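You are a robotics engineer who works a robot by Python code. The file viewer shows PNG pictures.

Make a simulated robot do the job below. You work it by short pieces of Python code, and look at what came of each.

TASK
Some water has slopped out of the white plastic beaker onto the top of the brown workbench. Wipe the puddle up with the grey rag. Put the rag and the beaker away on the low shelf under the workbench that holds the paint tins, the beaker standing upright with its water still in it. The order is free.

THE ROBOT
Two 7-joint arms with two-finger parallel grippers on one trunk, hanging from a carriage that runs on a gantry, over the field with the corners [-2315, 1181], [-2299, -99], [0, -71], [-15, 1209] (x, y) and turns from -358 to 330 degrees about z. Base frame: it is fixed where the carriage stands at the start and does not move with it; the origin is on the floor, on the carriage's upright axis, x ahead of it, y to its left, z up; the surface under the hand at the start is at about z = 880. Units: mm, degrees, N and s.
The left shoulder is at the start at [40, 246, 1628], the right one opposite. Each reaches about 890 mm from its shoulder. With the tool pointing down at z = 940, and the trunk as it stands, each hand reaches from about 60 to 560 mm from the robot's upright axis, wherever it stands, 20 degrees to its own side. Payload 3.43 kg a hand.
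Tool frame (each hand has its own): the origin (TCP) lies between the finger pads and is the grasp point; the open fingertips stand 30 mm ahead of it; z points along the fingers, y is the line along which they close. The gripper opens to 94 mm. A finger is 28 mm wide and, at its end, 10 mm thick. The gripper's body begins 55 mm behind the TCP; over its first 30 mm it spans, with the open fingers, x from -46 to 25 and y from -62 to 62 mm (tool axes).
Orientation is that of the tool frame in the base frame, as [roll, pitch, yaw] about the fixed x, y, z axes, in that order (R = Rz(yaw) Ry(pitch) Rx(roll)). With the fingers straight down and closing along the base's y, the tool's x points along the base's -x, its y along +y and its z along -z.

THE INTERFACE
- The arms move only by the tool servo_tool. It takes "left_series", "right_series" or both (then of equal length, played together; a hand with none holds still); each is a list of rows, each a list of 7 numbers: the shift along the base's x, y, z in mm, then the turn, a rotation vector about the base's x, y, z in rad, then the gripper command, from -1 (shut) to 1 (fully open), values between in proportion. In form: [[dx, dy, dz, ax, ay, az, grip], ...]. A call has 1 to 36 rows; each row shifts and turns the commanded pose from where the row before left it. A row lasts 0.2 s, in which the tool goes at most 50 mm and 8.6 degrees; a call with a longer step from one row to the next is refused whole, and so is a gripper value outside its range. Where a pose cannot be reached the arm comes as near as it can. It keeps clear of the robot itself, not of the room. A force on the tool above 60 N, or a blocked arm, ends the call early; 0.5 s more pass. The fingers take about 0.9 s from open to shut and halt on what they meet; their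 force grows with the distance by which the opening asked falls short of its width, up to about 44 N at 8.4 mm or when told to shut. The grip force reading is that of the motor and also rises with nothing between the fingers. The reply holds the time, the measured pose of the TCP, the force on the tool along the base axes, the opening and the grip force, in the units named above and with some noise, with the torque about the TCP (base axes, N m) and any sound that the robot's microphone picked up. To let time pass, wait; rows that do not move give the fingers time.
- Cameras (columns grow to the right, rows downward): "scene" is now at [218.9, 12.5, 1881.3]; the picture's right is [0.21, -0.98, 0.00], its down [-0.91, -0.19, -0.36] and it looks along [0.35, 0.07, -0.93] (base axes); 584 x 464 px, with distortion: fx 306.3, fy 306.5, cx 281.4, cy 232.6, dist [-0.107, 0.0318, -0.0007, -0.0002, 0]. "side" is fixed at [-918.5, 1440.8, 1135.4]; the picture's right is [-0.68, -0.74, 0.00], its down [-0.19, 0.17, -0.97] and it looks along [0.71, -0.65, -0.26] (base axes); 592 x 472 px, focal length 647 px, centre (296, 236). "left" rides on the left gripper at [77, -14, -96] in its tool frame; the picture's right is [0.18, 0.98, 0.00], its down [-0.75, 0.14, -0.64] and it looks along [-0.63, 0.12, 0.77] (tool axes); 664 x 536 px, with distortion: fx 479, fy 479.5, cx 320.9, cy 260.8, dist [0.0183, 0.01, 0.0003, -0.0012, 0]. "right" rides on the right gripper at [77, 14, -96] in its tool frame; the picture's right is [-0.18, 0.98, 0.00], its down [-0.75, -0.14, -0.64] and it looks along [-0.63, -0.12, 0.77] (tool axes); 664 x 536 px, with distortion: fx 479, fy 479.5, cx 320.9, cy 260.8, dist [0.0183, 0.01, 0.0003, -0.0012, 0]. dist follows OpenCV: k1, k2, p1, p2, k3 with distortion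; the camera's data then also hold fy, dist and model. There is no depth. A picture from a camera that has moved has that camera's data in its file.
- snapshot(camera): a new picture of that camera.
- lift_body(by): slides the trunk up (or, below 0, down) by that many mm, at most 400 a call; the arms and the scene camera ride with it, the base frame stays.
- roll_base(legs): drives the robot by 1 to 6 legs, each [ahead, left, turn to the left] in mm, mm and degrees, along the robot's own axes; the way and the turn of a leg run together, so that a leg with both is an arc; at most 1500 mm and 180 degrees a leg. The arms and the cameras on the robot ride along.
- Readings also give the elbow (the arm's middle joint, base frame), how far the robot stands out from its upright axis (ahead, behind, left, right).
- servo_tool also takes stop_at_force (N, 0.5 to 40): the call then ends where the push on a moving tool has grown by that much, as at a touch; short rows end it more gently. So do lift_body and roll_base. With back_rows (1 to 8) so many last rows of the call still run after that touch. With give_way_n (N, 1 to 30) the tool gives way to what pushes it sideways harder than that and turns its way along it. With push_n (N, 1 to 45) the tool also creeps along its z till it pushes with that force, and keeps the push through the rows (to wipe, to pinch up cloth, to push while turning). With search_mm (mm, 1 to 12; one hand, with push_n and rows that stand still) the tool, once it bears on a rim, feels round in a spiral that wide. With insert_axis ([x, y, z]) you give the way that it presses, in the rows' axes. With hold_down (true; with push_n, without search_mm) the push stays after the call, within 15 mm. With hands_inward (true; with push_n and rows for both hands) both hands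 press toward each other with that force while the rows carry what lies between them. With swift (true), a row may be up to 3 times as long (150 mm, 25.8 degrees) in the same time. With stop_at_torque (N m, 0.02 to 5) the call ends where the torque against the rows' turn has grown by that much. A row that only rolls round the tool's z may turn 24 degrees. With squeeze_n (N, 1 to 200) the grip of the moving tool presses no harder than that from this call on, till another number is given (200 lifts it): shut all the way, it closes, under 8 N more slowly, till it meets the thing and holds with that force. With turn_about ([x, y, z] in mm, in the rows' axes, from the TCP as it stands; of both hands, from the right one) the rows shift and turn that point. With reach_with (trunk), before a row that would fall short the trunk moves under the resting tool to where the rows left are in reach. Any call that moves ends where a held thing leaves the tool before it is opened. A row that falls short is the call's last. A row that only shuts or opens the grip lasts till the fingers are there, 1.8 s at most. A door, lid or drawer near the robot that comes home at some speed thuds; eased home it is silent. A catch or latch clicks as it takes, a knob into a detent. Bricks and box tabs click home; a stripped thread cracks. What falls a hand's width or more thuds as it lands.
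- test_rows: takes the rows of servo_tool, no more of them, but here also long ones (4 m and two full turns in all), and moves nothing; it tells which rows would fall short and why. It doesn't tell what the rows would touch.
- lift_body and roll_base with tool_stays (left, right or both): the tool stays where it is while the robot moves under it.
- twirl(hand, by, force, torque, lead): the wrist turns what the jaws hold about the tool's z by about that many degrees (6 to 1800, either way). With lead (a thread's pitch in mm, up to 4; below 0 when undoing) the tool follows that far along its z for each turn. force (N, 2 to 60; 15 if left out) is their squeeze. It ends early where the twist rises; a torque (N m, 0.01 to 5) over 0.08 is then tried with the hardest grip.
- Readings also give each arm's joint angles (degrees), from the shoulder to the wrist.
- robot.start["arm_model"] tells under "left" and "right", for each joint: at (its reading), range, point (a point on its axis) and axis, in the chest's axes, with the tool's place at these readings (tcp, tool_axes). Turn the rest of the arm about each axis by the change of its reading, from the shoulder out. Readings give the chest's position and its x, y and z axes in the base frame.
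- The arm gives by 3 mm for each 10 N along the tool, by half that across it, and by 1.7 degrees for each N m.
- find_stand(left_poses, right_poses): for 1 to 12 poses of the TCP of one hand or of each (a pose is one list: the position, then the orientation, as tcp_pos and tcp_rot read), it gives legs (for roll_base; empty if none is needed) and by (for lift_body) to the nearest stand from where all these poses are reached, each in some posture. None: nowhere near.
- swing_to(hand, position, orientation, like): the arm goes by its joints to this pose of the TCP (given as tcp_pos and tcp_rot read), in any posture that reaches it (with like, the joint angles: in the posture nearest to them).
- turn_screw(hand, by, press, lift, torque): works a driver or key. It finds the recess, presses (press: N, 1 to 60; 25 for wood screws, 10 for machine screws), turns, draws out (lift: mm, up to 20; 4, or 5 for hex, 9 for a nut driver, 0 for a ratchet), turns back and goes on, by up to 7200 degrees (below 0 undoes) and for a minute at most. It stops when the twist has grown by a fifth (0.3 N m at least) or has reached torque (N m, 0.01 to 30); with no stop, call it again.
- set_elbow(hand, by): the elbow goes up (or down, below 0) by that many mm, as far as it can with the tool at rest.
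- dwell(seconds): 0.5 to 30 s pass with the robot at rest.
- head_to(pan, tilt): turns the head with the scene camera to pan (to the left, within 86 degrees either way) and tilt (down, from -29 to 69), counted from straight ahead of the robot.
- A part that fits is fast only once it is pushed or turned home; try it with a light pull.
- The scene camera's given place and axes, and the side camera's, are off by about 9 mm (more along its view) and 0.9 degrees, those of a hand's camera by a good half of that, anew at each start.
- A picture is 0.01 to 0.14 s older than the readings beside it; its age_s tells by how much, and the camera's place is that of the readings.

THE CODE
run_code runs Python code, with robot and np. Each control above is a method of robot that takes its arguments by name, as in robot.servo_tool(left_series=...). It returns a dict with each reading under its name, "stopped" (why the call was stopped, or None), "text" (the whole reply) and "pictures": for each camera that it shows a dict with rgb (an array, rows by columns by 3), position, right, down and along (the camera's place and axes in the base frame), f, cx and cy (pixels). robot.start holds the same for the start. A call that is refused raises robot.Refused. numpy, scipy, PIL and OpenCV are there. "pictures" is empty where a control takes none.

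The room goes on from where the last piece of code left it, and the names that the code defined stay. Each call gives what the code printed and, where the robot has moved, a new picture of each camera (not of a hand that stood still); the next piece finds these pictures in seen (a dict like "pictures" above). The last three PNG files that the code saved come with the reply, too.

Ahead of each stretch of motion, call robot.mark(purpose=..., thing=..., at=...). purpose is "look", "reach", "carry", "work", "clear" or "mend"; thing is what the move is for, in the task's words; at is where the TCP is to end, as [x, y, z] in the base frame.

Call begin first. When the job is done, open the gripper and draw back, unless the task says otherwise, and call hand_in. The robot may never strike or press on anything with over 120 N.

Request:
begin()

```text
The code runs in /workdir/runs/start0.
time_s: 0.0
left_tcp_pos: [457.6, 233.3, 1141.5]
left_tcp_rot: [-180.0, 0.0, 180.0]
left_wrist_force: [0.7, -0.4, 0.0]
left_ft_torque: [-0.01, 0.03, -0.02]
left_gripper_width: 94.0
left_grasp_force: 0.1
left_joint angles: [4.6, 0.7, -3.6, 96.5, 5.4, -101.0, -1.8]
left_elbow: [97.6, 251.5, 1293.8]
right_tcp_pos: [448.2, -112.6, 1132.3]
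right_tcp_rot: [-180.0, 0.0, 180.0]
right_wrist_force: [-0.3, 0.2, 0.0]
right_ft_torque: [0.01, 0.02, -0.01]
right_gripper_width: 94.1
right_grasp_force: 0.1
right_joint angles: [6.0, -2.1, -17.5, 92.9, -1.0, -99.3, 18.7]
right_elbow: [108.1, -221.7, 1295.7]
trunk travel left (down, up): [-781.0, 0.0]
robot x, y, heading: [-1.8, -0.3, 0.2]
stands out: [504.0, 94.0, 305.0, 306.0]
chest position: [0.6, -0.4, 1627.7]
chest axes: [[1.0, 0.0, 0.0], [0.0, 1.0, 0.0], [0.0, 0.0, 1.0]]
head pan, tilt: [11.8, 68.8]
at 0 s; pictures: scene, right, left, side
```

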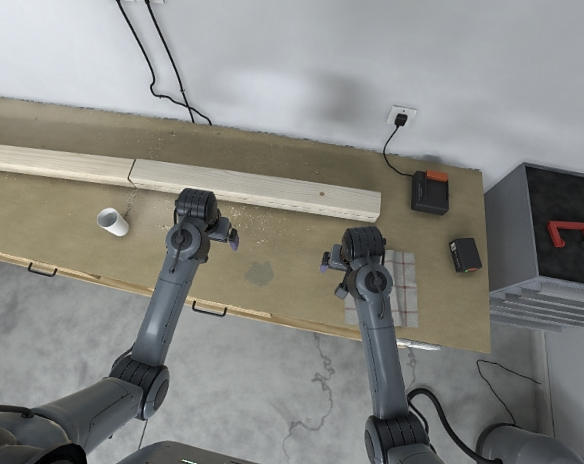

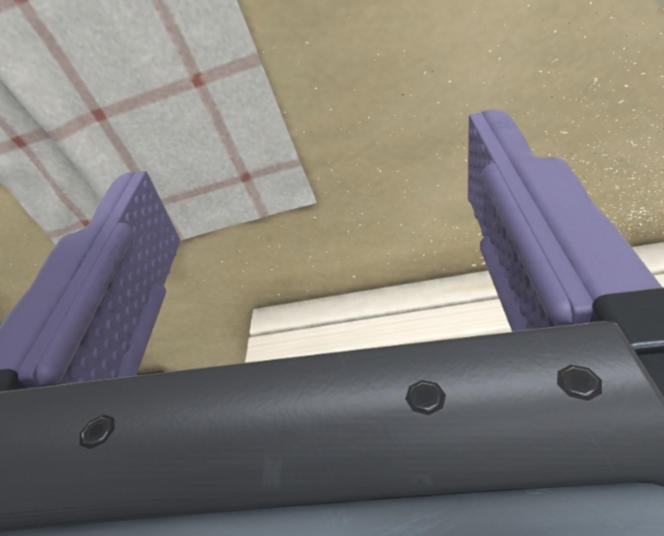

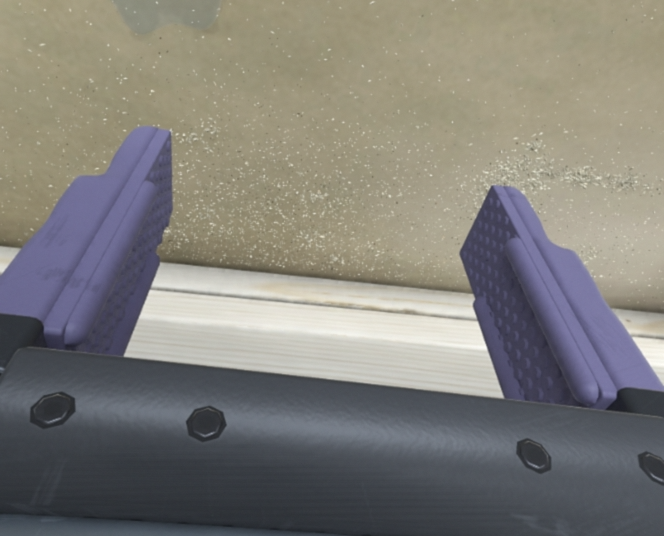

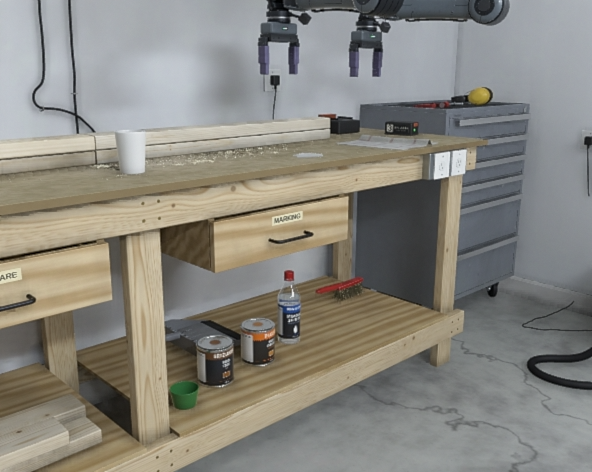

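```python
import cv2, json
from PIL import Image
S=robot.start
print(S.keys())
print(S['arm_model'])
for k,p in S['pictures'].items():
    print(k,{a:b for a,b in p.items() if a!='rgb'})
def save(p,name,box=None,s=2):
    im=p['rgb'] if isinstance(p,dict) else p
    im=np.asarray(im).astype(np.uint8)
    if box: im=im[box[1]:box[3],box[0]:box[2]]
    im=cv2.resize(im,None,fx=s,fy=s,interpolation=cv2.INTER_CUBIC)
    Image.fromarray(im).save(name)
save(S['pictures']['scene'],'a.png',(60,150,520,380),3)
save(S['pictures']['side'],'b.png',(100,230,480,472),3)
save(S['pictures']['side'],'c.png',(90,90,500,210),3.5)
```

```text
dict_keys(['stopped', 'text', 'time_s', 'left_tcp_pos', 'left_tcp_rot', 'left_wrist_force', 'left_ft_torque', 'left_gripper_width', 'left_grasp_force', 'left_joint angles', 'left_elbow', 'right_tcp_pos', 'right_tcp_rot', 'right_wrist_force', 'right_ft_torque', 'right_gripper_width', 'right_grasp_force', 'right_joint angles', 'right_elbow', 'trunk travel left (down, up)', 'robot x, y, heading', 'stands out', 'chest position', 'chest axes', 'head pan, tilt', 'pictures', 'arm_model'])
{'left': {'at': [4.57, 0.74, -3.59, 96.45, 5.38, -101.02, -1.76], 'range': [[-66.0, 170.0], [-23.0, 147.0], [-147.0, 147.0], [2.0, 144.0], [-84.0, 84.0], [-115.0, 115.0], [-172.0, 172.0]], 'point': [[40.0, 173.2, 0.0], [40.0, 246.2, 0.0], [48.1, 247.5, -101.3], [98.1, 248.6, -335.2], [381.4, 230.8, -312.1], [458.1, 233.2, -297.1], [458.1, 233.2, -352.1]], 'axis': [[0.0, -1.0, 0.0], [0.9968, 0.0, 0.0797], [-0.0797, -0.013, 0.9967], [-0.0613, -0.998, -0.0179], [-0.191, -0.0059, 0.9816], [0.0308, -0.9995, 0.0], [0.0, 0.0, 1.0]], 'slides': [False, False, False, False, False, False, False], 'tcp': [458.1, 233.2, -487.1], 'tool_axes': [[-1.0, 0.0, 0.0], [0.0, 1.0, 0.0], [0.0, 0.0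, -1.0]]}, 'right': {'at': [6.02, -2.08, -17.55, 92.91, -1.01, -99.28, 18.66], 'range': [[-66.0, 170.0], [-23.0, 147.0], [-147.0, 147.0], [2.0, 144.0], [-84.0, 84.0], [-115.0, 115.0], [-172.0, 172.0]], 'point': [[40.0, -173.2, 0.0], [40.0, -246.2, 0.0], [50.7, -242.5, -101.0], [105.1, -224.5, -333.2], [376.1, -138.2, -318.5], [449.2, -113.5, -305.9], [449.2, -113.5, -360.9]], 'axis': [[0.0, -1.0, 0.0], [-0.9945, 0.0, -0.1049], [0.1048, 0.0363, -0.9938], [0.3034, -0.9528, -0.0028], [0.1527, 0.0516, -0.9869], [0.3199, -0.9475, 0.0], [0.0, 0.0, -1.0]], 'slides': [False, False, False, False, False, False, False], 'tcp': [449.2, -113.5, -495.9], 'tool_axes': [[-1.0, 0.0, 0.0], [0.0, 1.0, 0.0], [0.0, 0.0, -1.0]]}}
scene {'position': array([ 218.9,   12.5, 1881.3]), 'right': array([ 0.2052, -0.9787,  0.    ]), 'down': array([-0.9122, -0.1912, -0.3624]), 'along': array([ 0.3546,  0.0744, -0.932 ]), 'f': 306.3, 'cx': 281.4, 'cy': 232.6, 'fy': 306.5, 'dist': array([-0.107 ,  0.0318, -0.0007, -0.0002,  0.    ]), 'model': 'radial', 'age_s': 0.097}
right {'position': array([ 370.5,  -98.1, 1227.9]), 'right': array([ 0.1833,  0.983 , -0.0018]), 'down': array([ 0.7534, -0.1394,  0.6426]), 'along': array([ 0.6315, -0.1191, -0.7662]), 'f': 479.0, 'cx': 320.9, 'cy': 260.8, 'fy': 479.5, 'dist': array([ 0.0183,  0.01  ,  0.0003, -0.0012,  0.    ]), 'model': 'radial', 'age_s': 0.093}
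left {'position': array([ 381. ,  219.5, 1237.6]), 'right': array([-1.844e-01,  9.828e-01,  1.000e-04]), 'down': array([0.7538, 0.1414, 0.6417]), 'along': array([ 0.6306,  0.1184, -0.767 ]), 'f': 479.0, 'cx': 320.9, 'cy': 260.8, 'fy': 479.5, 'dist': array([ 0.0183,  0.01  ,  0.0003, -0.0012,  0.    ]), 'model': 'radial', 'age_s': 0.112}
side {'position': array([-918.5, 1440.8, 1135.4]), 'right': array([-0.6756, -0.7373,  0.    ]), 'down': array([-0.1888,  0.173 , -0.9667]), 'along': array([ 0.7127, -0.653 , -0.256 ]), 'f': 646.6, 'cx': 296.0, 'cy': 236.0, 'age_s': 0.111}
at 0 s; pictures: a.png, b.png, c.png
```

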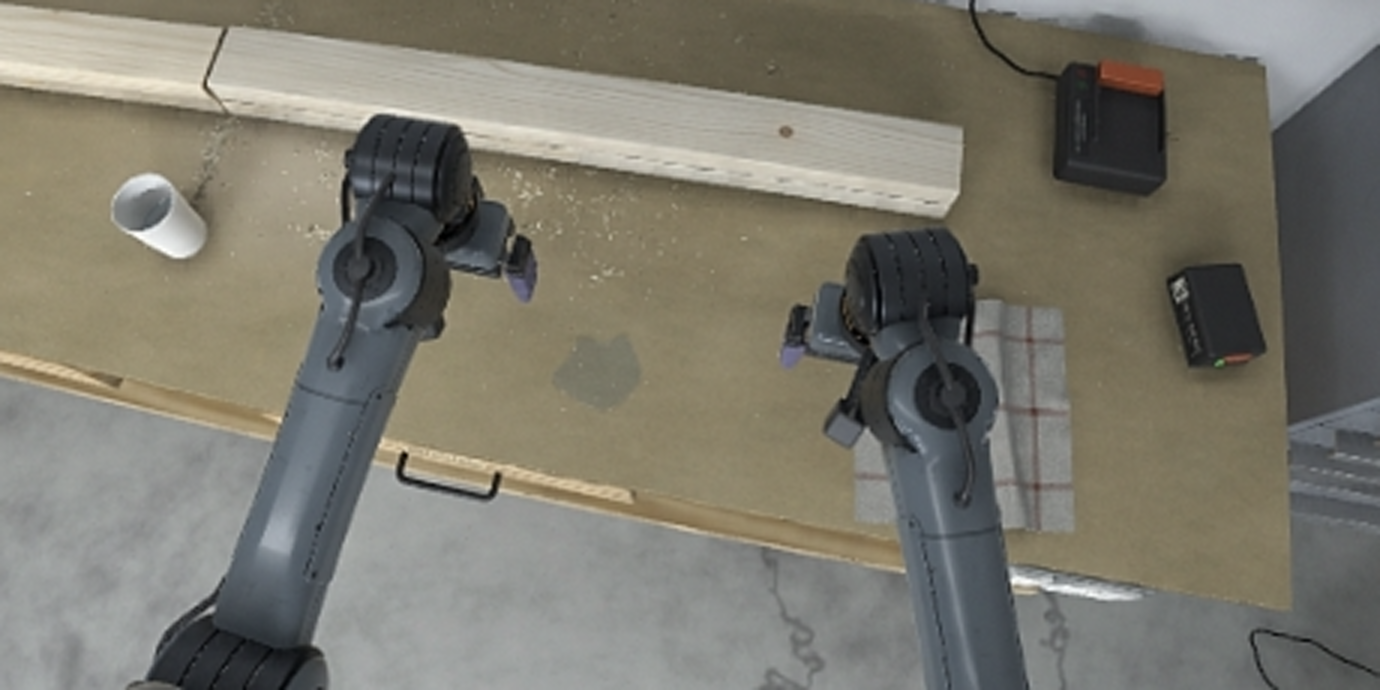

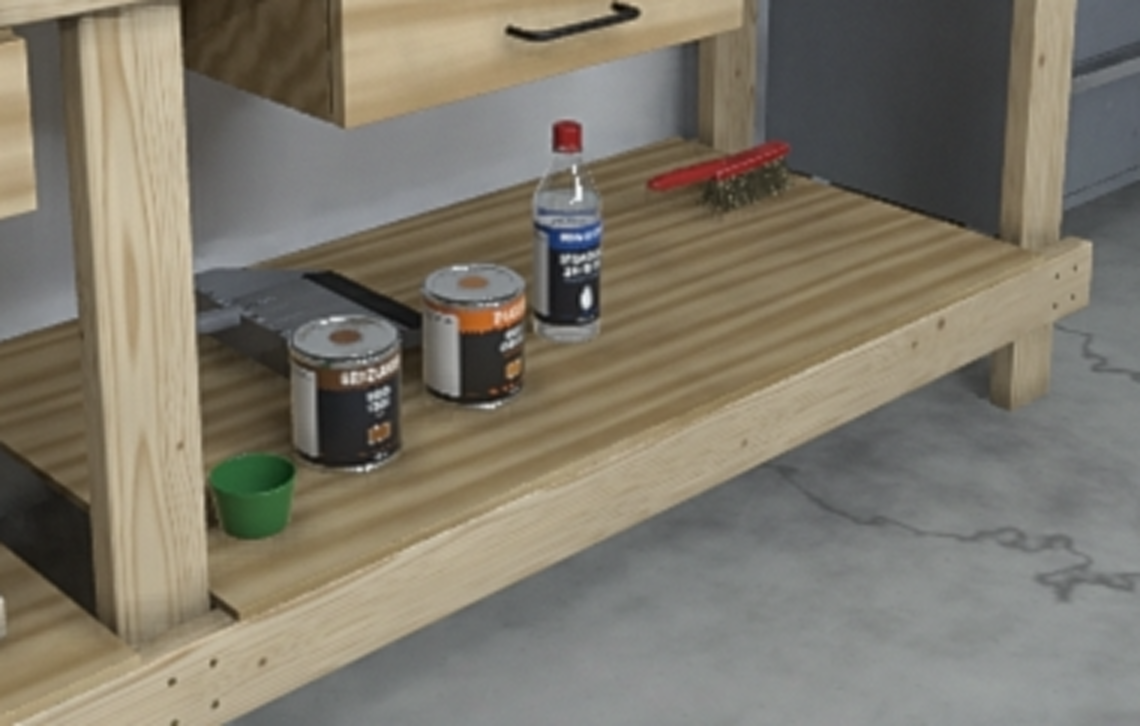

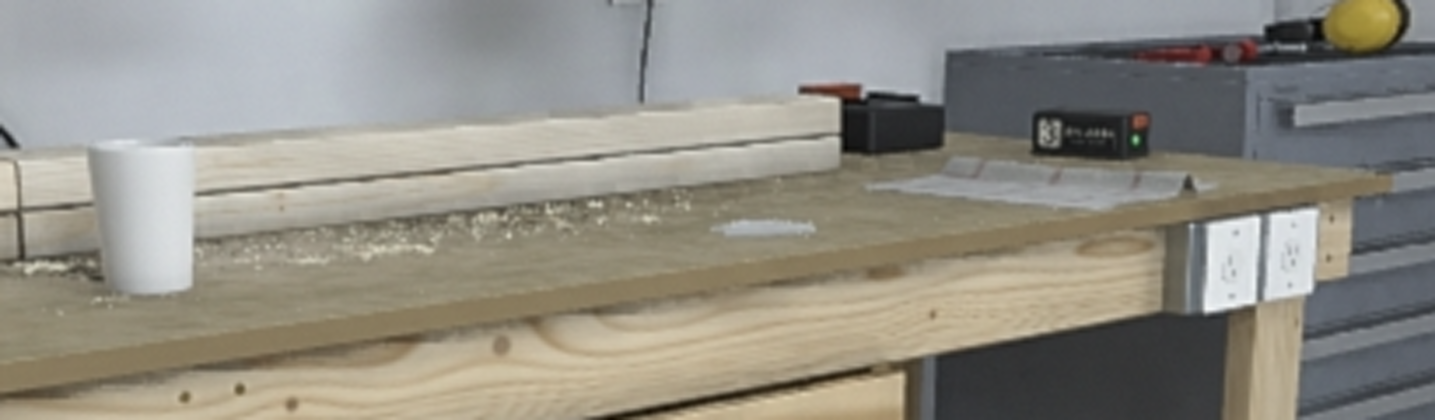

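```python
from scipy.spatial.transform import Rotation as Rot
np.set_printoptions(precision=1,suppress=True)
def K(p): return np.array([[p['f'],0,p['cx']],[0,p.get('fy',p['f']),p['cy']],[0,0,1.]])
def D(p): return np.array(p.get('dist',np.zeros(5)),float)
def M(p): return np.array([p['right'],p['down'],p['along']],float).T
def ray(p,u,v):
    x=cv2.undistortPointsIter(np.array([[[u,v]]],float),K(p),D(p),None,None,(3,100,1e-9))[0,0]
    d=M(p)@np.array([x[0],x[1],1]); return np.array(p['position'],float),d/np.linalg.norm(d)
def onz(p,u,v,z):
    o,d=ray(p,u,v); return o+d*(z-o[2])/d[2]
def onx(p,u,v,x):
    o,d=ray(p,u,v); return o+d*(x-o[0])/d[0]
def proj(p,P):
    P=np.atleast_2d(np.array(P,float)); q=(P-p['position'])@M(p)
    return cv2.projectPoints(q,np.zeros(3),np.zeros(3),K(p),D(p))[0][:,0]
def tri(*obs):
    A=np.zeros((3,3));b=np.zeros(3);rs=[]
    for p,u,v in obs:
        o,d=ray(p,u,v);Q=np.eye(3)-np.outer(d,d);A+=Q;b+=Q@o;rs.append((o,Q))
    X=np.linalg.solve(A,b); return X,[round(float(np.linalg.norm(Q@(X-o))),1) for o,Q in rs]
P0=S['pictures'];sc=P0['scene'];sd=P0['side'];rr=P0['right'];ll=P0['left']
A=lambda u,v:(sc,60+(u+.5)/3-.5,150+(v+.5)/3-.5)
B=lambda u,v:(sd,100+(u+.5)/3-.5,230+(v+.5)/3-.5)
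C=lambda u,v:(sd,90+(u+.5)/3.5-.5,90+(v+.5)/3.5-.5)
print('puddle',tri(A(598,372),C(765,228)),onz(*A(598,372),880))
print('bench corner',tri(A(1291,608),C(1392,175)),onz(*A(1291,608),880))
print('beaker top',tri(A(141,201),C(141,144)))
print('beaker bot',tri(A(182,235),C(148,288)),onz(*A(182,235),880))
print('timber corner', tri(A(945,217),C(840,168)), onz(*A(945,217),880),onz(rr,254,308,880))
for n,uv in dict(fl=(856,520),fr=(1074,531),br=(1062,309),ridgeN=(1029,529),ridgeF=(1003,301)).items(): print(n,onz(*A(*uv),880))
print('rag corner right cam',onz(rr,316,204,880),onz(rr,239,0,880),onz(rr,55,243,880))
for uv in [(120,378),(640,490),(900,545),(1291,608)]: print('edge',onz(*A(*uv),880))
for uv in [(552,375),(580,335),(625,334),(642,375),(605,410)]: print('pud',onz(*A(*uv),880))
for uv in [(113,0),(135,35),(205,32),(220,5)]: print('pud L',onz(ll,*uv,880))
```

```text
puddle (array([443.6, 138.6, 880.5]), [4.4, 4.4]) [440.5 135.5 880. ]
bench corner (array([ 336.8, -648.2,  875.9]), [3.9, 3.9]) [ 333.3 -648.2  880. ]
beaker top (array([501.7, 673.9, 978.7]), [5.8, 5.8])
beaker bot (array([501.2, 675.4, 879.4]), [6.2, 6.2]) [497.1 668.5 880. ]
timber corner (array([ 711.7, -223.2,  882.3]), [5.3, 5.3]) [ 708.5 -227.1  880. ] [ 707.1 -231.7  880. ]
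fl [ 339.  -169.4  880. ]
fr [ 371.7 -404.1  880. ]
br [ 620.9 -374.7  880. ]
ridgeN [ 364.8 -354.9  880. ]
ridgeF [ 616.6 -304.7  880. ]
rag corner right cam [ 593.7 -144.6  880. ] [ 431.  -163.8  880. ] [ 592.2 -387.   880. ]
edge [315.1 673.1 880. ]
edge [323.8  62.1 880. ]
edge [ 322.3 -219.2  880. ]
edge [ 333.3 -648.2  880. ]
pud [426.4 184.9 880. ]
pud [477.9 165.2 880. ]
pud [489.5 115.7 880. ]
pud [447.2  86.8 880. ]
pud [400.4 118.2 880. ]
pud L [478.8  97.7 880. ]
pud L [498.2 110.4 880. ]
pud L [486.9 157.9 880. ]
pud L [468.1 167.3 880. ]
at 0 s; pictures: none, as the robot has not moved
```

```python
print('leg foot',onz(*B(1010,408),0),onz(*B(1048,395),0),onz(*B(990,400),0))
for x in (330,345,360,375,390):
    print(x,'rail top R',onx(*B(1090,241),x),'rail top',onx(*B(238,620),x),'rail bot',onx(*B(1090,303),x))
for x in (330,345,360,375):
    print(x,'drawer',onx(sd,214,272,x),onx(sd,347,239,x),onx(sd,347,197,x),onx(sd,214,219,x))
print('handle', tri(A(400,481),(sd,278,242)),tri(A(496,496),(sd,312,235)))
print('drawer corner', tri(A(634,502),(sd,348,239)))
save(sd,'a.png',(280,130,500,380),4)
save(sc,'b.png',(320,230,450,350),8)
save(sc,'c.png',(85,195,145,245),16)
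```

```text
leg foot [ 414.7 -523.6    0. ] [ 403.5 -592.3    0. ] [ 446.3 -523.6    0. ]
330 rail top R [ 330.  -549.7  249.3] rail top [330.  691.5 242.2] rail bot [ 330.  -559.7  163.3]
345 rail top R [ 345.  -573.6  238.7] rail top [345.  682.5 231.4] rail bot [ 345.  -583.7  151.6]
360 rail top R [ 360.  -597.5  228. ] rail top [360.  673.5 220.7] rail bot [ 360.  -607.8  140. ]
375 rail top R [ 375.  -621.4  217.4] rail top [375.  664.5 210. ] rail bot [ 375.  -631.8  128.3]
390 rail top R [ 390.  -645.4  206.8] rail top [390.  655.5 199.2] rail bot [ 390.  -655.8  116.6]
330 drawer [330.  569.4 644.4] [330.   94.1 641.6] [330.   97.8 767.5] [330.  564.2 777. ]
345 drawer [345.  559.  638.5] [345.   77.9 635.6] [345.   81.6 763. ] [345.  553.7 772.7]
360 drawer [360.  548.5 632.6] [360.   61.7 629.7] [360.   65.5 758.6] [360.  543.1 768.4]
375 drawer [375.  538.  626.7] [375.   45.5 623.8] [375.   49.4 754.2] [375.  532.6 764.1]
handle (array([294.7, 381.5, 690.8]), [8.2, 8.2]) (array([302.6, 254.4, 686.2]), [6.4, 6.4])
drawer corner (array([334.6,  80.4, 637.8]), [3.0, 3.0])
at 0 s; pictures: a.png, b.png, c.png
```

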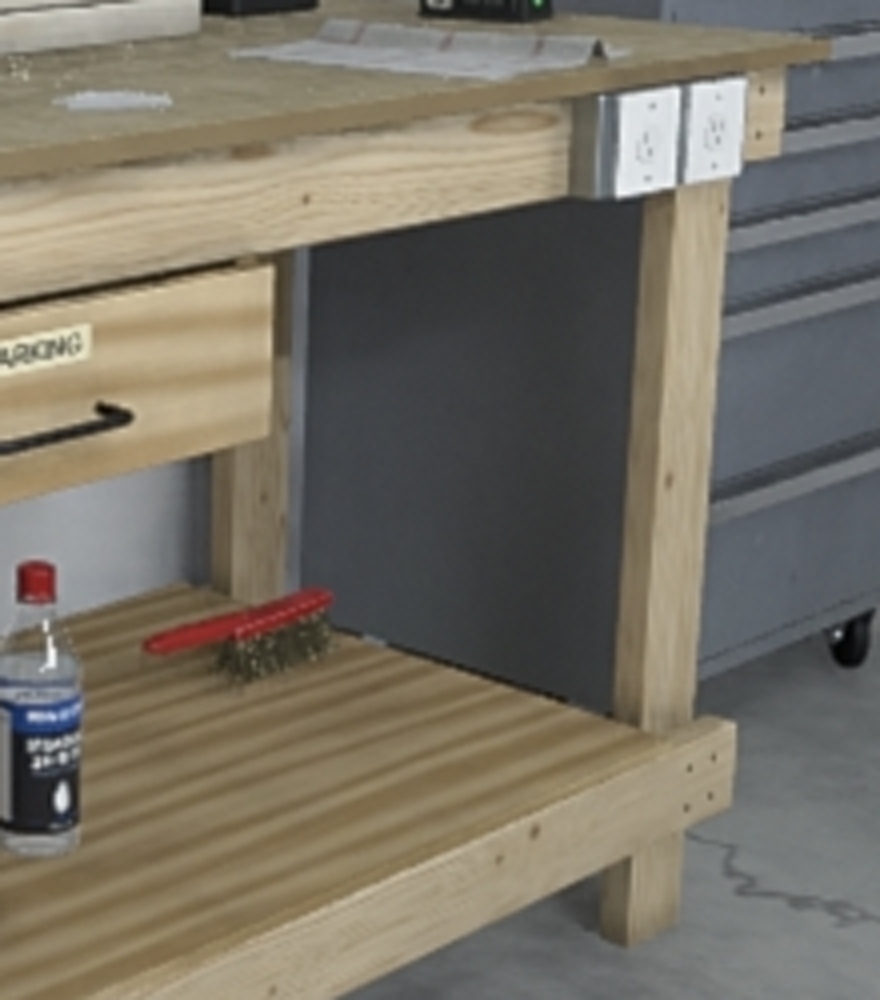

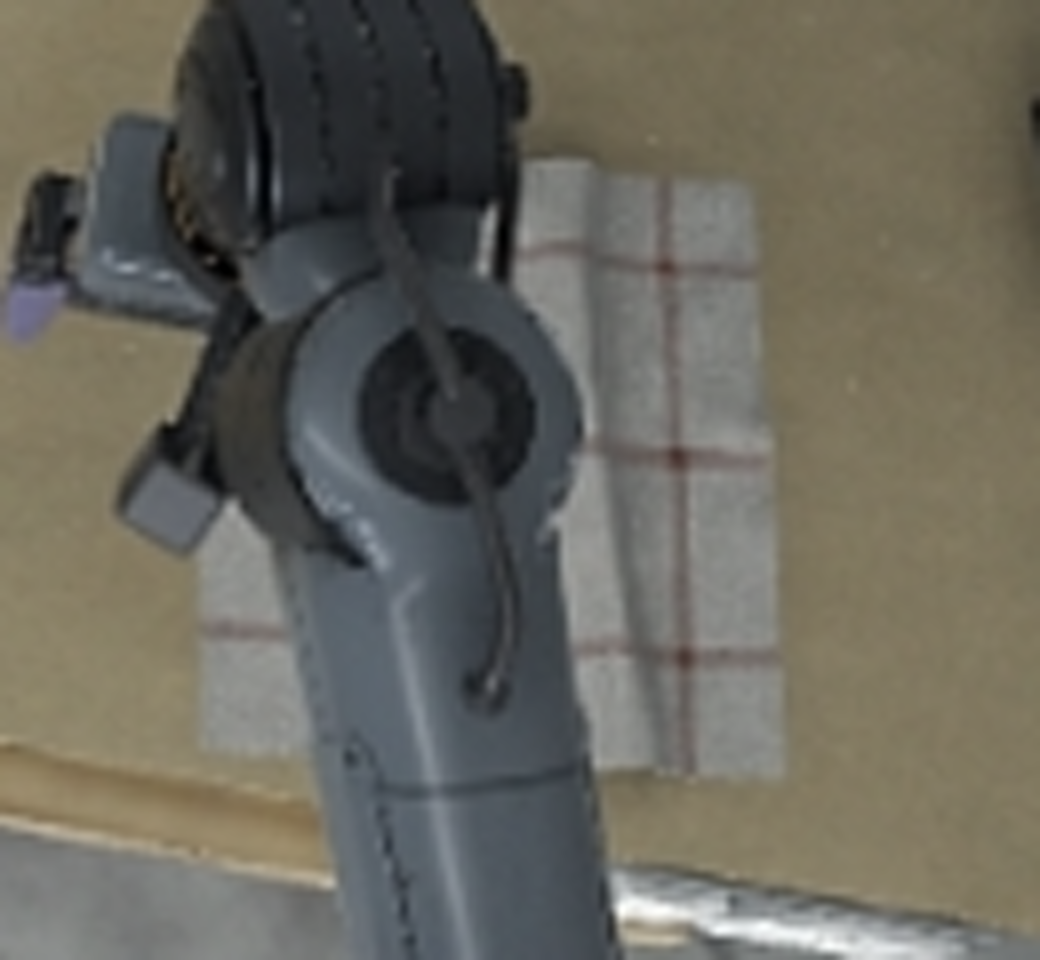

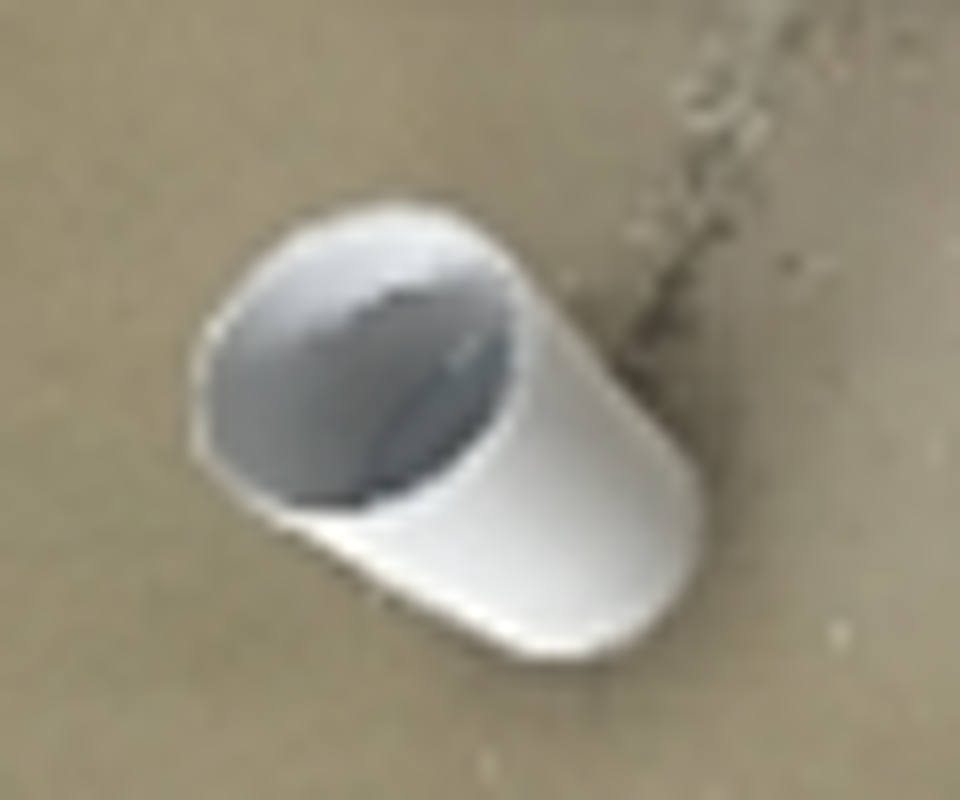

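```python
zs=228
for n,uv in dict(cup=(254,520),tin1=(347,446),tin2=(474,385),bottle=(567,328),brushL=(715,208),brushR=(785,195),edgeL=(240,612),edgeR=(1035,256),backR=(690,140),dustpan=(420,330)).items(): print(n,onz(*B(*uv),zs))
print('bottle top',onx(*B(567,122),545))
E=lambda u,v:(sc,85+(u+.5)/16-.5,195+(v+.5)/16-.5)
rim=np.array([onz(*E(*uv),979) for uv in [(190,400),(240,285),(395,198),(500,250),(535,340),(470,470),(340,530),(230,490)]])
def circ(P):
    a=np.c_[2*P[:,:2],np.ones(len(P))];s=np.linalg.lstsq(a,(P[:,:2]**2).sum(1),rcond=None)[0];return s[:2],2*np.sqrt(s[2]+s[0]**2+s[1]**2)
print(circ(rim))
bot=np.array([onz(*E(*uv),880) for uv in [(700,490),(700,550),(660,615),(570,660),(500,648)]]);print(circ(bot))
dep=(np.array([501,674,930])-sd['position'])@sd['along'];print('dia top',(195-88)/3.5*dep/646.6,'bot',(192-104)/3.5*dep/646.6,'h',(288-145)/3.5*dep/646.6)
F=lambda u,v:(sc,320+(u+.5)/8-.5,230+(v+.5)/8-.5)
print('ridge near',tri(F(660,765),C(1188,174)),'far',tri(F(590,160),C(955,157)))
for uv in [(590,160),(590,300),(600,450),(625,640),(655,765)]: print(onz(*F(*uv),900))
for uv in [(0,75),(50,135),(95,195)]: print('R',onz(rr,*uv,900))
save(rr,'a.png',(0,0,340,270),3)
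```

```text
cup [482.3 577.7 228. ]
tin1 [543.7 428.6 228. ]
tin2 [565.8 247.2 228. ]
bottle [609.3  75.1 228. ]
brushL [ 766.9 -331.7  228. ]
brushR [ 737.6 -438.4  228. ]
edgeL [359.1 671.7 228. ]
edgeR [ 377.4 -503.   228. ]
backR [ 991.4 -511.7  228. ]
dustpan [718.2 202.1 228. ]
bottle top [545.  131.6 502.2]
(array([496.4, 664.3]), np.float64(74.32825318988208))
(array([496.5, 666.9]), np.float64(59.06249250259853))
dia top 73.99271271706951 bot 60.85381980469268 h 98.8874571826256
ridge near (array([ 368.4, -343.5,  896.7]), [4.9, 4.9]) far (array([ 616.3, -293.1,  896.3]), [6.3, 6.3])
[ 609.8 -295.9  900. ]
[ 548.  -300.8  900. ]
[ 485.3 -310.3  900. ]
[ 410.2 -327.1  900. ]
[ 363.7 -343.4  900. ]
R [ 442.9 -329.8  900. ]
R [ 487.6 -320.8  900. ]
R [ 540.7 -313.6  900. ]
at 0 s; pictures: a.png
```

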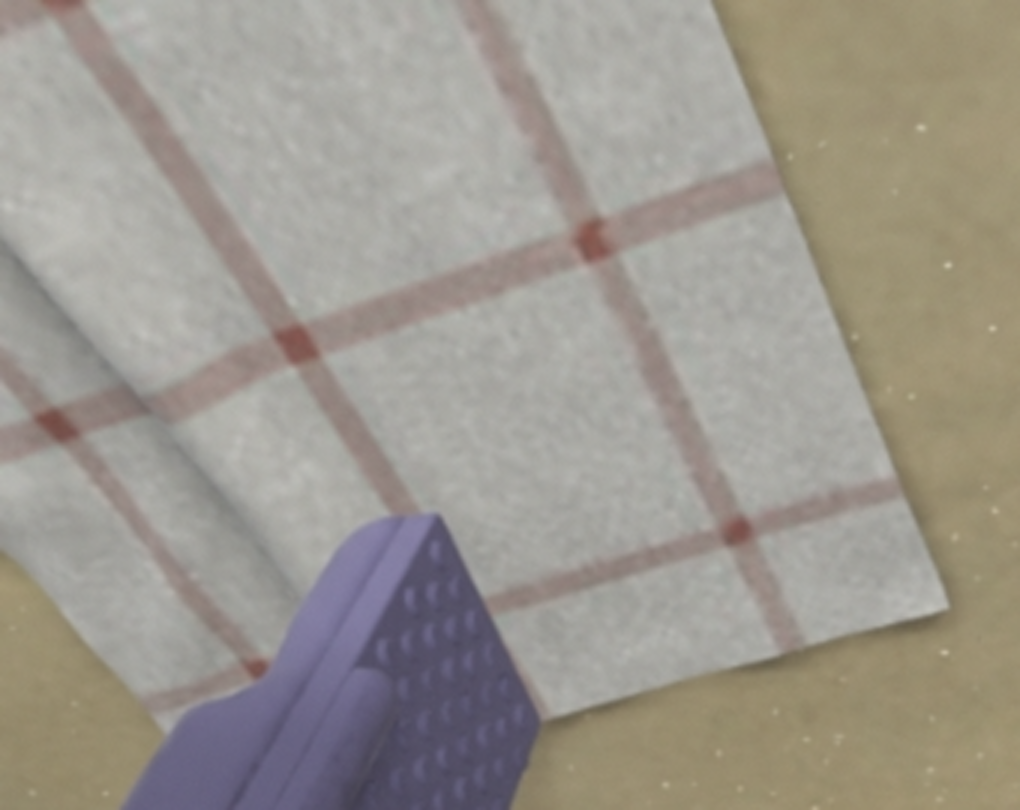

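```python
from scipy.spatial.transform import Slerp
from scipy.interpolate import CubicSpline, PchipInterpolator
R0=Rot.from_matrix(np.diag([-1.,1,-1]))
def ori(yaw,down=90): return Rot.from_euler('z',yaw,degrees=True)*Rot.from_euler('y',-(90-down),degrees=True)*R0
def pose(p,R): return [float(x) for x in p]+[float(x) for x in R.as_euler('xyz',degrees=True)]
st=dict(S)
def upd(r,show=True):
    st.update({k:v for k,v in r.items() if k not in('pictures',)})
    if show: print(r['text'])
    return r
def cur(h): return np.array(st[h+'_tcp_pos'],float),Rot.from_euler('xyz',st[h+'_tcp_rot'],degrees=True)
def g(w): return float(np.clip(w/47-1,-1,1))
def path(h,pts,R1,n,g0,g1=None,start=None,ease=True,rspan=(0,1)):
    p0,Ra=start if start else cur(h)
    P=np.array([p0]+[np.array(p,float) for p in pts])
    d=np.r_[0,np.cumsum(np.maximum(np.linalg.norm(np.diff(P,axis=0),axis=1),1e-3))];d/=d[-1]
    f=PchipInterpolator(d,P)
    t=np.linspace(0,1,n+1); s=(1-np.cos(np.pi*t))/2 if ease else t
    Q=f(s); rv=(R1*Ra.inv()).as_rotvec() if R1 is not None else np.zeros(3)
    sr=np.clip((s-rspan[0])/(rspan[1]-rspan[0]),0,1)
    g1=g0 if g1 is None else g1
    return [[*map(float,Q[i+1]-Q[i]),*map(float,rv*(sr[i+1]-sr[i])),float(g1)] for i in range(n)]
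Rb=ori(40,36); zb=Rb.apply([0,0,1]); bk=np.array([499,669,941.])
gL=bk-8*zb; preL=gL-115*zb
print(gL,preL)
print(robot.find_stand(left_poses=[pose(gL,Rb),pose(preL,Rb)],right_poses=[pose([487,-318,908],ori(10)),pose([500,200,908],ori(20)),pose([390,200,908],ori(20))]))
print(robot.find_stand(left_poses=[pose([465,0,292],ori(-15,36))],right_poses=[pose([540,-270,270],ori(0,50)),pose([540,-270,480],ori(0,50))]))
```

```text
[494.  664.8 945.7] [ 422.8  605.  1013.3]
{'stopped': None, 'text': 'legs: [[-1.8, 150.0, 0.0]]\nby: -400.0', 'legs': [[-1.8, 150.0, 0.0]], 'by': -400.0, 'pictures': {}}
{'stopped': None, 'text': 'legs: [[-9.2, -67.6, 0.0]]\nby: -700.0', 'legs': [[-9.2, -67.6, 0.0]], 'by': -700.0, 'pictures': {}}
at 0 s; pictures: scene, side
```

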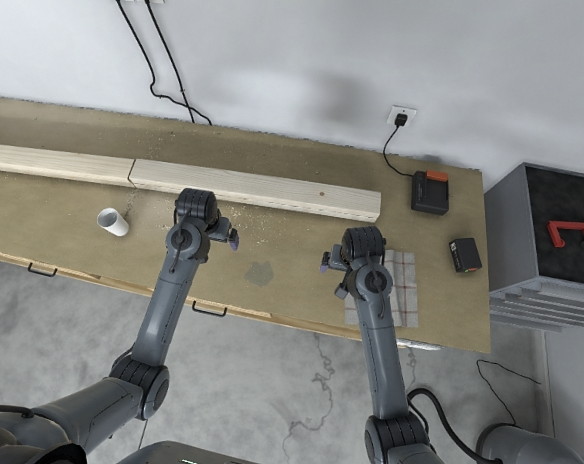

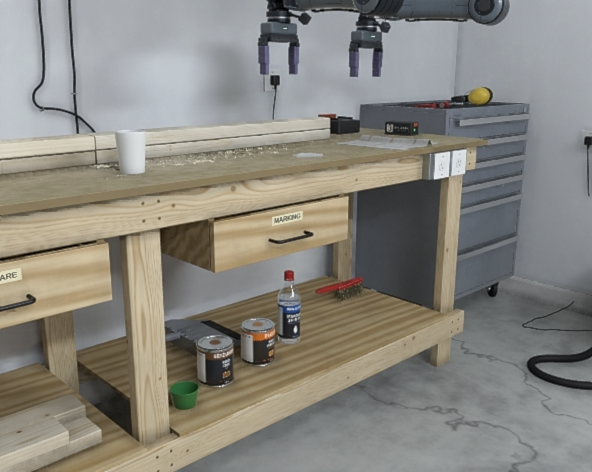

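```python
from scipy.optimize import least_squares
AM=S['arm_model']
def fk(h,q):
    m=AM[h];R=np.eye(3);t=np.zeros(3);pts=[]
    for i in range(7):
        a=np.array(m['axis'][i]);p=np.array(m['point'][i]);pts.append(R@p+t)
        Ri=Rot.from_rotvec(a/np.linalg.norm(a)*np.radians(q[i]-m['at'][i])).as_matrix()
        t=R@(p-Ri@p)+t;R=R@Ri
    return R@np.array(m['tcp'])+t,R@np.array(m['tool_axes']).T,np.array(pts)
def ik(h,p,R,chest,head=0,q0=None):
    m=AM[h];rg=np.array(m['range']);Rc=Rot.from_euler('z',head,degrees=True)
    pl=Rc.inv().apply(np.array(p,float)-chest);Rl=(Rc.inv()*R).as_matrix()
    q0=np.array(m['at'] if q0 is None else q0,float)
    def res(q):
        a,b,_=fk(h,q);return np.r_[a-pl,300*Rot.from_matrix(b@Rl.T).as_rotvec(),0.01*(q-q0)]
    s=least_squares(res,np.clip(q0,rg[:,0]+3,rg[:,1]-3),bounds=(rg[:,0]+2,rg[:,1]-2))
    pts=Rc.apply(fk(h,s.x)[2])+chest
    return round(float(np.linalg.norm(s.fun[:6])),1),s.x,pts[3],pts[5]
for ch in ([0,0,1478],[0,100,1478],[0,150,1450]):
    print(ch);ch=np.array(ch,float)
    for h,p,R in [('left',gL,Rb),('left',preL,Rb),('right',[487,-318,908],ori(10)),('right',[500,200,908],ori(30)),('right',[390,200,908],ori(30)),('right',[445,135,1130],ori(30))]:
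        print(h,p,*ik(h,p,R,ch))
for ch in ([-50,-60,850],[-150,-60,850],[-50,-60,950]):
    print(ch);ch=np.array(ch,float)
    for h,p,R in [('left',[465,0,292],ori(-15,36)),('right',[540,-270,270],ori(0,50)),('right',[500,-270,480],ori(0,50))]:
        print(h,p,*ik(h,p,R,ch))
```

```text
[0, 0, 1478]
left [494.  664.8 945.7] 0.0 [  4.7  18.1  29.   64.2  -1.1 -24.3  16.3] [  93.4  365.9 1164.1] [ 376.3  566.  1057.4]
left [ 422.8  605.  1013.3] 0.0 [-10.5   6.9  34.8  96.7  -2.3 -38.3  14.5] [   4.2  304.8 1144.8] [ 305.   506.2 1125. ]
right [487, -318, 908] 0.0 [ 10.9   3.2  10.6  75.1 -16.6 -86.3  -4.5] [ 134.2 -270.8 1152. ] [ 487. -318. 1098.]
right [500, 200, 908] 61.2 [ 37.2 -21.  -45.6  33.9 -30.4 -64.3  47.1] [ 243.8 -104.  1245.6] [ 457.6  145.4 1113.4]
right [390, 200, 908] 19.4 [ 27.1 -21.  -51.1  44.6 -30.5 -73.   53.3] [ 197.7 -102.1 1213.2] [ 378.5  181.  1101.3]
right [445, 135, 1130] 0.0 [  26.1  -21.   -40.7   79.5    6.4 -112.6    8.9] [ 197.3 -105.8 1211. ] [ 445.  135. 1320.]
[0, 100, 1478]
left [494.  664.8 945.7] 0.0 [ -2.2  11.4  18.6  78.2  11.4 -29.4  16.6] [  56.8  423.  1147. ] [ 376.3  566.  1057.4]
left [ 422.8  605.  1013.3] 0.0 [-17.1   4.   18.1 106.1  17.5 -40.   10.2] [ -31.   379.6 1147. ] [ 305.   506.2 1125. ]
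right [487, -318, 908] 0.0 [ 14.7   8.3  21.5  68.  -22.  -84.3 -11. ] [ 152.9 -206.4 1162.8] [ 487. -318. 1098.]
right [500, 200, 908] 0.0 [ 35.9 -21.  -32.6  30.8 -12.8 -71.1  20.1] [ 243.3   -9.1 1242.2] [ 500.  200. 1098.]
right [390, 200, 908] 0.0 [ 13.5 -12.5 -43.   65.8  -3.1 -84.1  17.5] [ 138.6  -52.  1166.3] [ 390.  200. 1098.]
right [445, 135, 1130] 23.5 [  17.8  -12.   -32.9   94.8   -0.  -113.     4.8] [ 165.   -59.4 1173.8] [ 442.8  133.5 1304.5]
[0, 150, 1450]
left [494.  664.8 945.7] 0.0 [ -5.4   9.2  12.7  88.1  19.4 -35.3  14. ] [  39.   457.1 1115.3] [ 376.3  566.  1057.4]
left [ 422.8  605.  1013.3] 0.0 [-18.5   3.2   9.1 113.2  30.7 -43.6   2.9] [ -38.2  419.9 1119.7] [ 305.   506.2 1125. ]
right [487, -318, 908] 0.0 [ 17.1  10.3  27.6  68.1 -23.1 -87.8 -16.2] [ 163.9 -171.  1142.1] [ 487. -318. 1098.]
right [500, 200, 908] 0.0 [ 25.5 -14.5 -29.2  54.5  -6.9 -83.6   9.1] [ 204.4    3.2 1169.3] [ 500.  200. 1098.]
right [390, 200, 908] 0.0 [  8.8  -7.2 -38.5  79.5  -6.7 -90.9  15.7] [ 115.3  -34.5 1124. ] [ 390.  200. 1098.]
right [445, 135, 1130] 49.4 [  14.7   -8.2  -28.7  103.    -0.  -113.    -0.3] [ 150.9  -33.  1134.7] [ 436.6  130.2 1287. ]
[-50, -60, 850]
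left [465, 0, 292] 0.0 [ -5.   -3.9 -19.4  81.2   6.9 -23.3  -4.7] [-10.2 153.  511.4] [316.5  39.8 403.7]
right [540, -270, 270] 0.0 [ 10.2   7.2 -16.7  69.5   2.8 -38.9  16.2] [  78.9 -340.   523.4] [ 417.9 -270.   415.6]
right [500, -270, 480] 0.0 [  3.6   8.6 -10.7 110.8  -1.6 -73.5  15.2] [  41.7 -351.2  516.8] [ 377.9 -270.   625.5]
[-150, -60, 850]
left [465, 0, 292] 0.0 [ 12.1  -7.6 -13.9  61.2   2.9 -20.6  -4.3] [-10.3 134.2 528.9] [316.5  39.8 403.7]
right [540, -270, 270] 0.0 [ 32.5   2.2 -16.2  36.4  -0.1 -28.6  16.3] [  97.5 -310.7  580.5] [ 417.9 -270.   415.6]
right [500, -270, 480] 0.0 [ 19.3   5.1  -9.4  90.3  -3.8 -69.   14.1] [  30.7 -331.   541.2] [ 377.9 -270.   625.5]
[-50, -60, 950]
left [465, 0, 292] 0.0 [  3.4  -7.1 -15.4  53.5   4.3  -4.5  -4.6] [ 39.9 135.8 617.3] [316.5  39.8 403.7]
right [540, -270, 270] 0.0 [ 21.3   2.8 -19.7  35.5   3.9 -16.9  18.4] [ 140.3 -312.   644.9] [ 417.9 -270.   415.6]
right [500, -270, 480] 0.0 [  1.1  10.2 -14.4  97.9   2.4 -57.9  15.5] [  26.5 -358.8  615.9] [ 377.9 -270.   625.5]
at 0 s; pictures: none, as the robot has not moved
```

```python
robot.mark(purpose='reach',thing='grey rag',at=[487,-318,911])
upd(robot.lift_body(by=-140),False)
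rows=path('right',[[470,-240,985],[487,-318,958]],ori(10),9,1,g(70))
r=upd(robot.servo_tool(right_series=rows))
```

```text
time_s: 4.4
left_tcp_pos: [458.2, 232.5, 1000.6]
left_tcp_rot: [-180.0, 0.0, 180.0]
left_wrist_force: [0.4, -0.5, 0.5]
left_ft_torque: [-0.01, 0.02, -0.01]
left_gripper_width: 94.0
left_grasp_force: 0.0
left_joint angles: [4.6, 0.7, -3.5, 96.5, 5.0, -101.0, -1.5]
left_elbow: [96.9, 246.7, 1153.8]
right_tcp_pos: [487.0, -316.4, 958.9]
right_tcp_rot: [179.8, -0.2, -170.0]
right_wrist_force: [0.6, -0.4, -0.9]
right_ft_torque: [-0.01, -0.02, -0.05]
right_gripper_width: 70.0
right_grasp_force: 0.1
right_joint angles: [10.5, 1.4, 11.5, 82.4, -11.5, -93.3, -10.1]
right_elbow: [128.8, -262.9, 1161.9]
right joints allow a turn about the tool's z of: [260.0, -230.0]
trunk travel left (down, up): [-641.0, 140.0]
robot x, y, heading: [-1.8, -0.3, 0.2]
stands out: [536.0, 94.0, 305.0, 369.0]
chest position: [-0.3, -0.5, 1488.5]
chest axes: [[1.0, 0.0, 0.0], [0.0, 1.0, 0.0], [0.0, 0.0, 1.0]]
head pan, tilt: [11.8, 68.8]
at 4 s; pictures: scene, right, left, side
```

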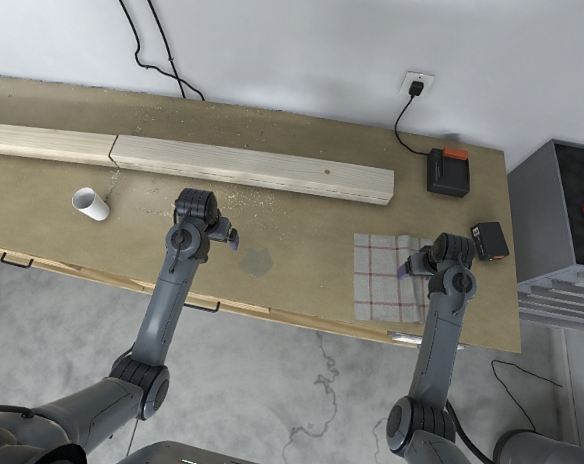

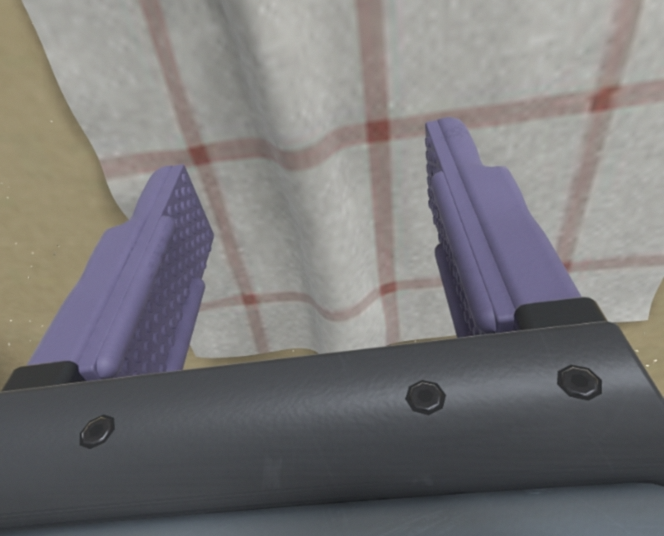

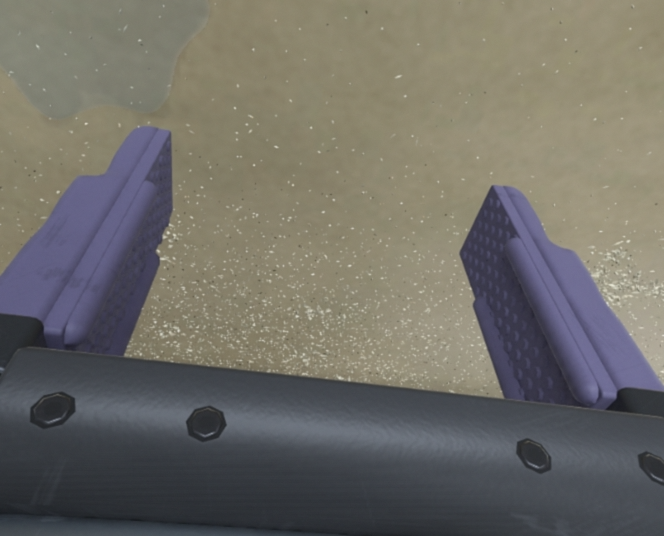

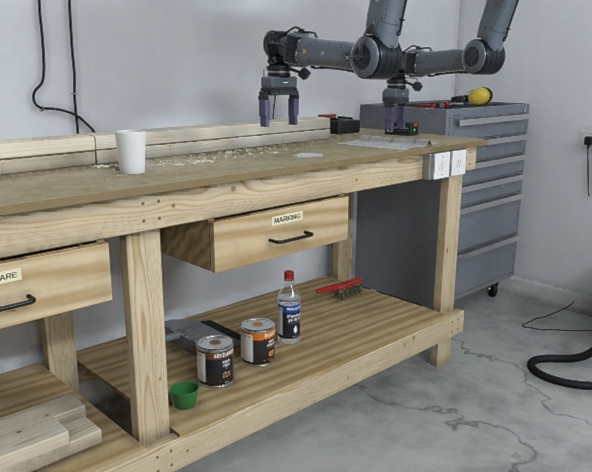

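```python
P1=dict(seen);r1=P1['right'];s1=P1['scene']
print('cross',tri((rr,99,115),(r1,378,131)),tri((rr,197,80),(r1,603,98)),tri((rr,19,141),(r1,199,154)))
print('ridge',tri((rr,52,135),(r1,292,160)),onz(r1,292,160,897),onz(r1,335,316,897))
for uv in [(0,70),(50,120),(100,104),(155,112),(178,60),(210,5)]: print('pud L',onz(P1['left'],*uv,880))
def top(p,x0,x1,y0,y1,z=880,s=2):
    xs=np.arange(x1,x0,-1/s);ys=np.arange(y1,y0,-1/s)
    X,Y=np.meshgrid(xs,ys,indexing='ij');uv=proj(p,np.c_[X.ravel(),Y.ravel(),np.full(X.size,z)]).reshape(*X.shape,2).astype(np.float32)
    im=cv2.remap(np.asarray(p['rgb']).astype(np.uint8),uv[...,0],uv[...,1],cv2.INTER_CUBIC).copy()
    for x in range(int(np.ceil(x0/50)*50),x1,50):
        v=int((x1-x)*s);cv2.line(im,(0,v),(12,v),(255,0,0));cv2.putText(im,str(x),(14,v+4),0,.45,(255,0,0))
    for y in range(int(np.ceil(y0/50)*50),y1,50):
        u=int((y1-y)*s);cv2.line(im,(u,0),(u,12),(255,0,0));cv2.putText(im,str(y),(u-14,26),0,.45,(255,0,0))
    return im
Image.fromarray(top(s1,300,620,-50,320,s=3)).save('a.png')
Image.fromarray(top(s1,300,760,-450,850,s=1)).save('b.png')
```

```text
cross (array([ 489.7, -293.4,  874.5]), [1.3, 1.3]) (array([ 477.3, -210.1,  875.9]), [1.3, 1.3]) (array([ 499. , -366. ,  873.8]), [1.5, 1.5])
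ridge (array([ 493.1, -326.9,  890.3]), [1.8, 1.8]) [ 491.6 -326.9  897. ] [ 573.2 -310.6  897. ]
pud L [478.5  93.4 880. ]
pud L [498.4 110.5 880. ]
pud L [485.9 134.3 880. ]
pud L [484.9 159.1 880. ]
pud L [459.  169.8 880. ]
pud L [434.6 182.8 880. ]
at 4 s; pictures: a.png, b.png
```

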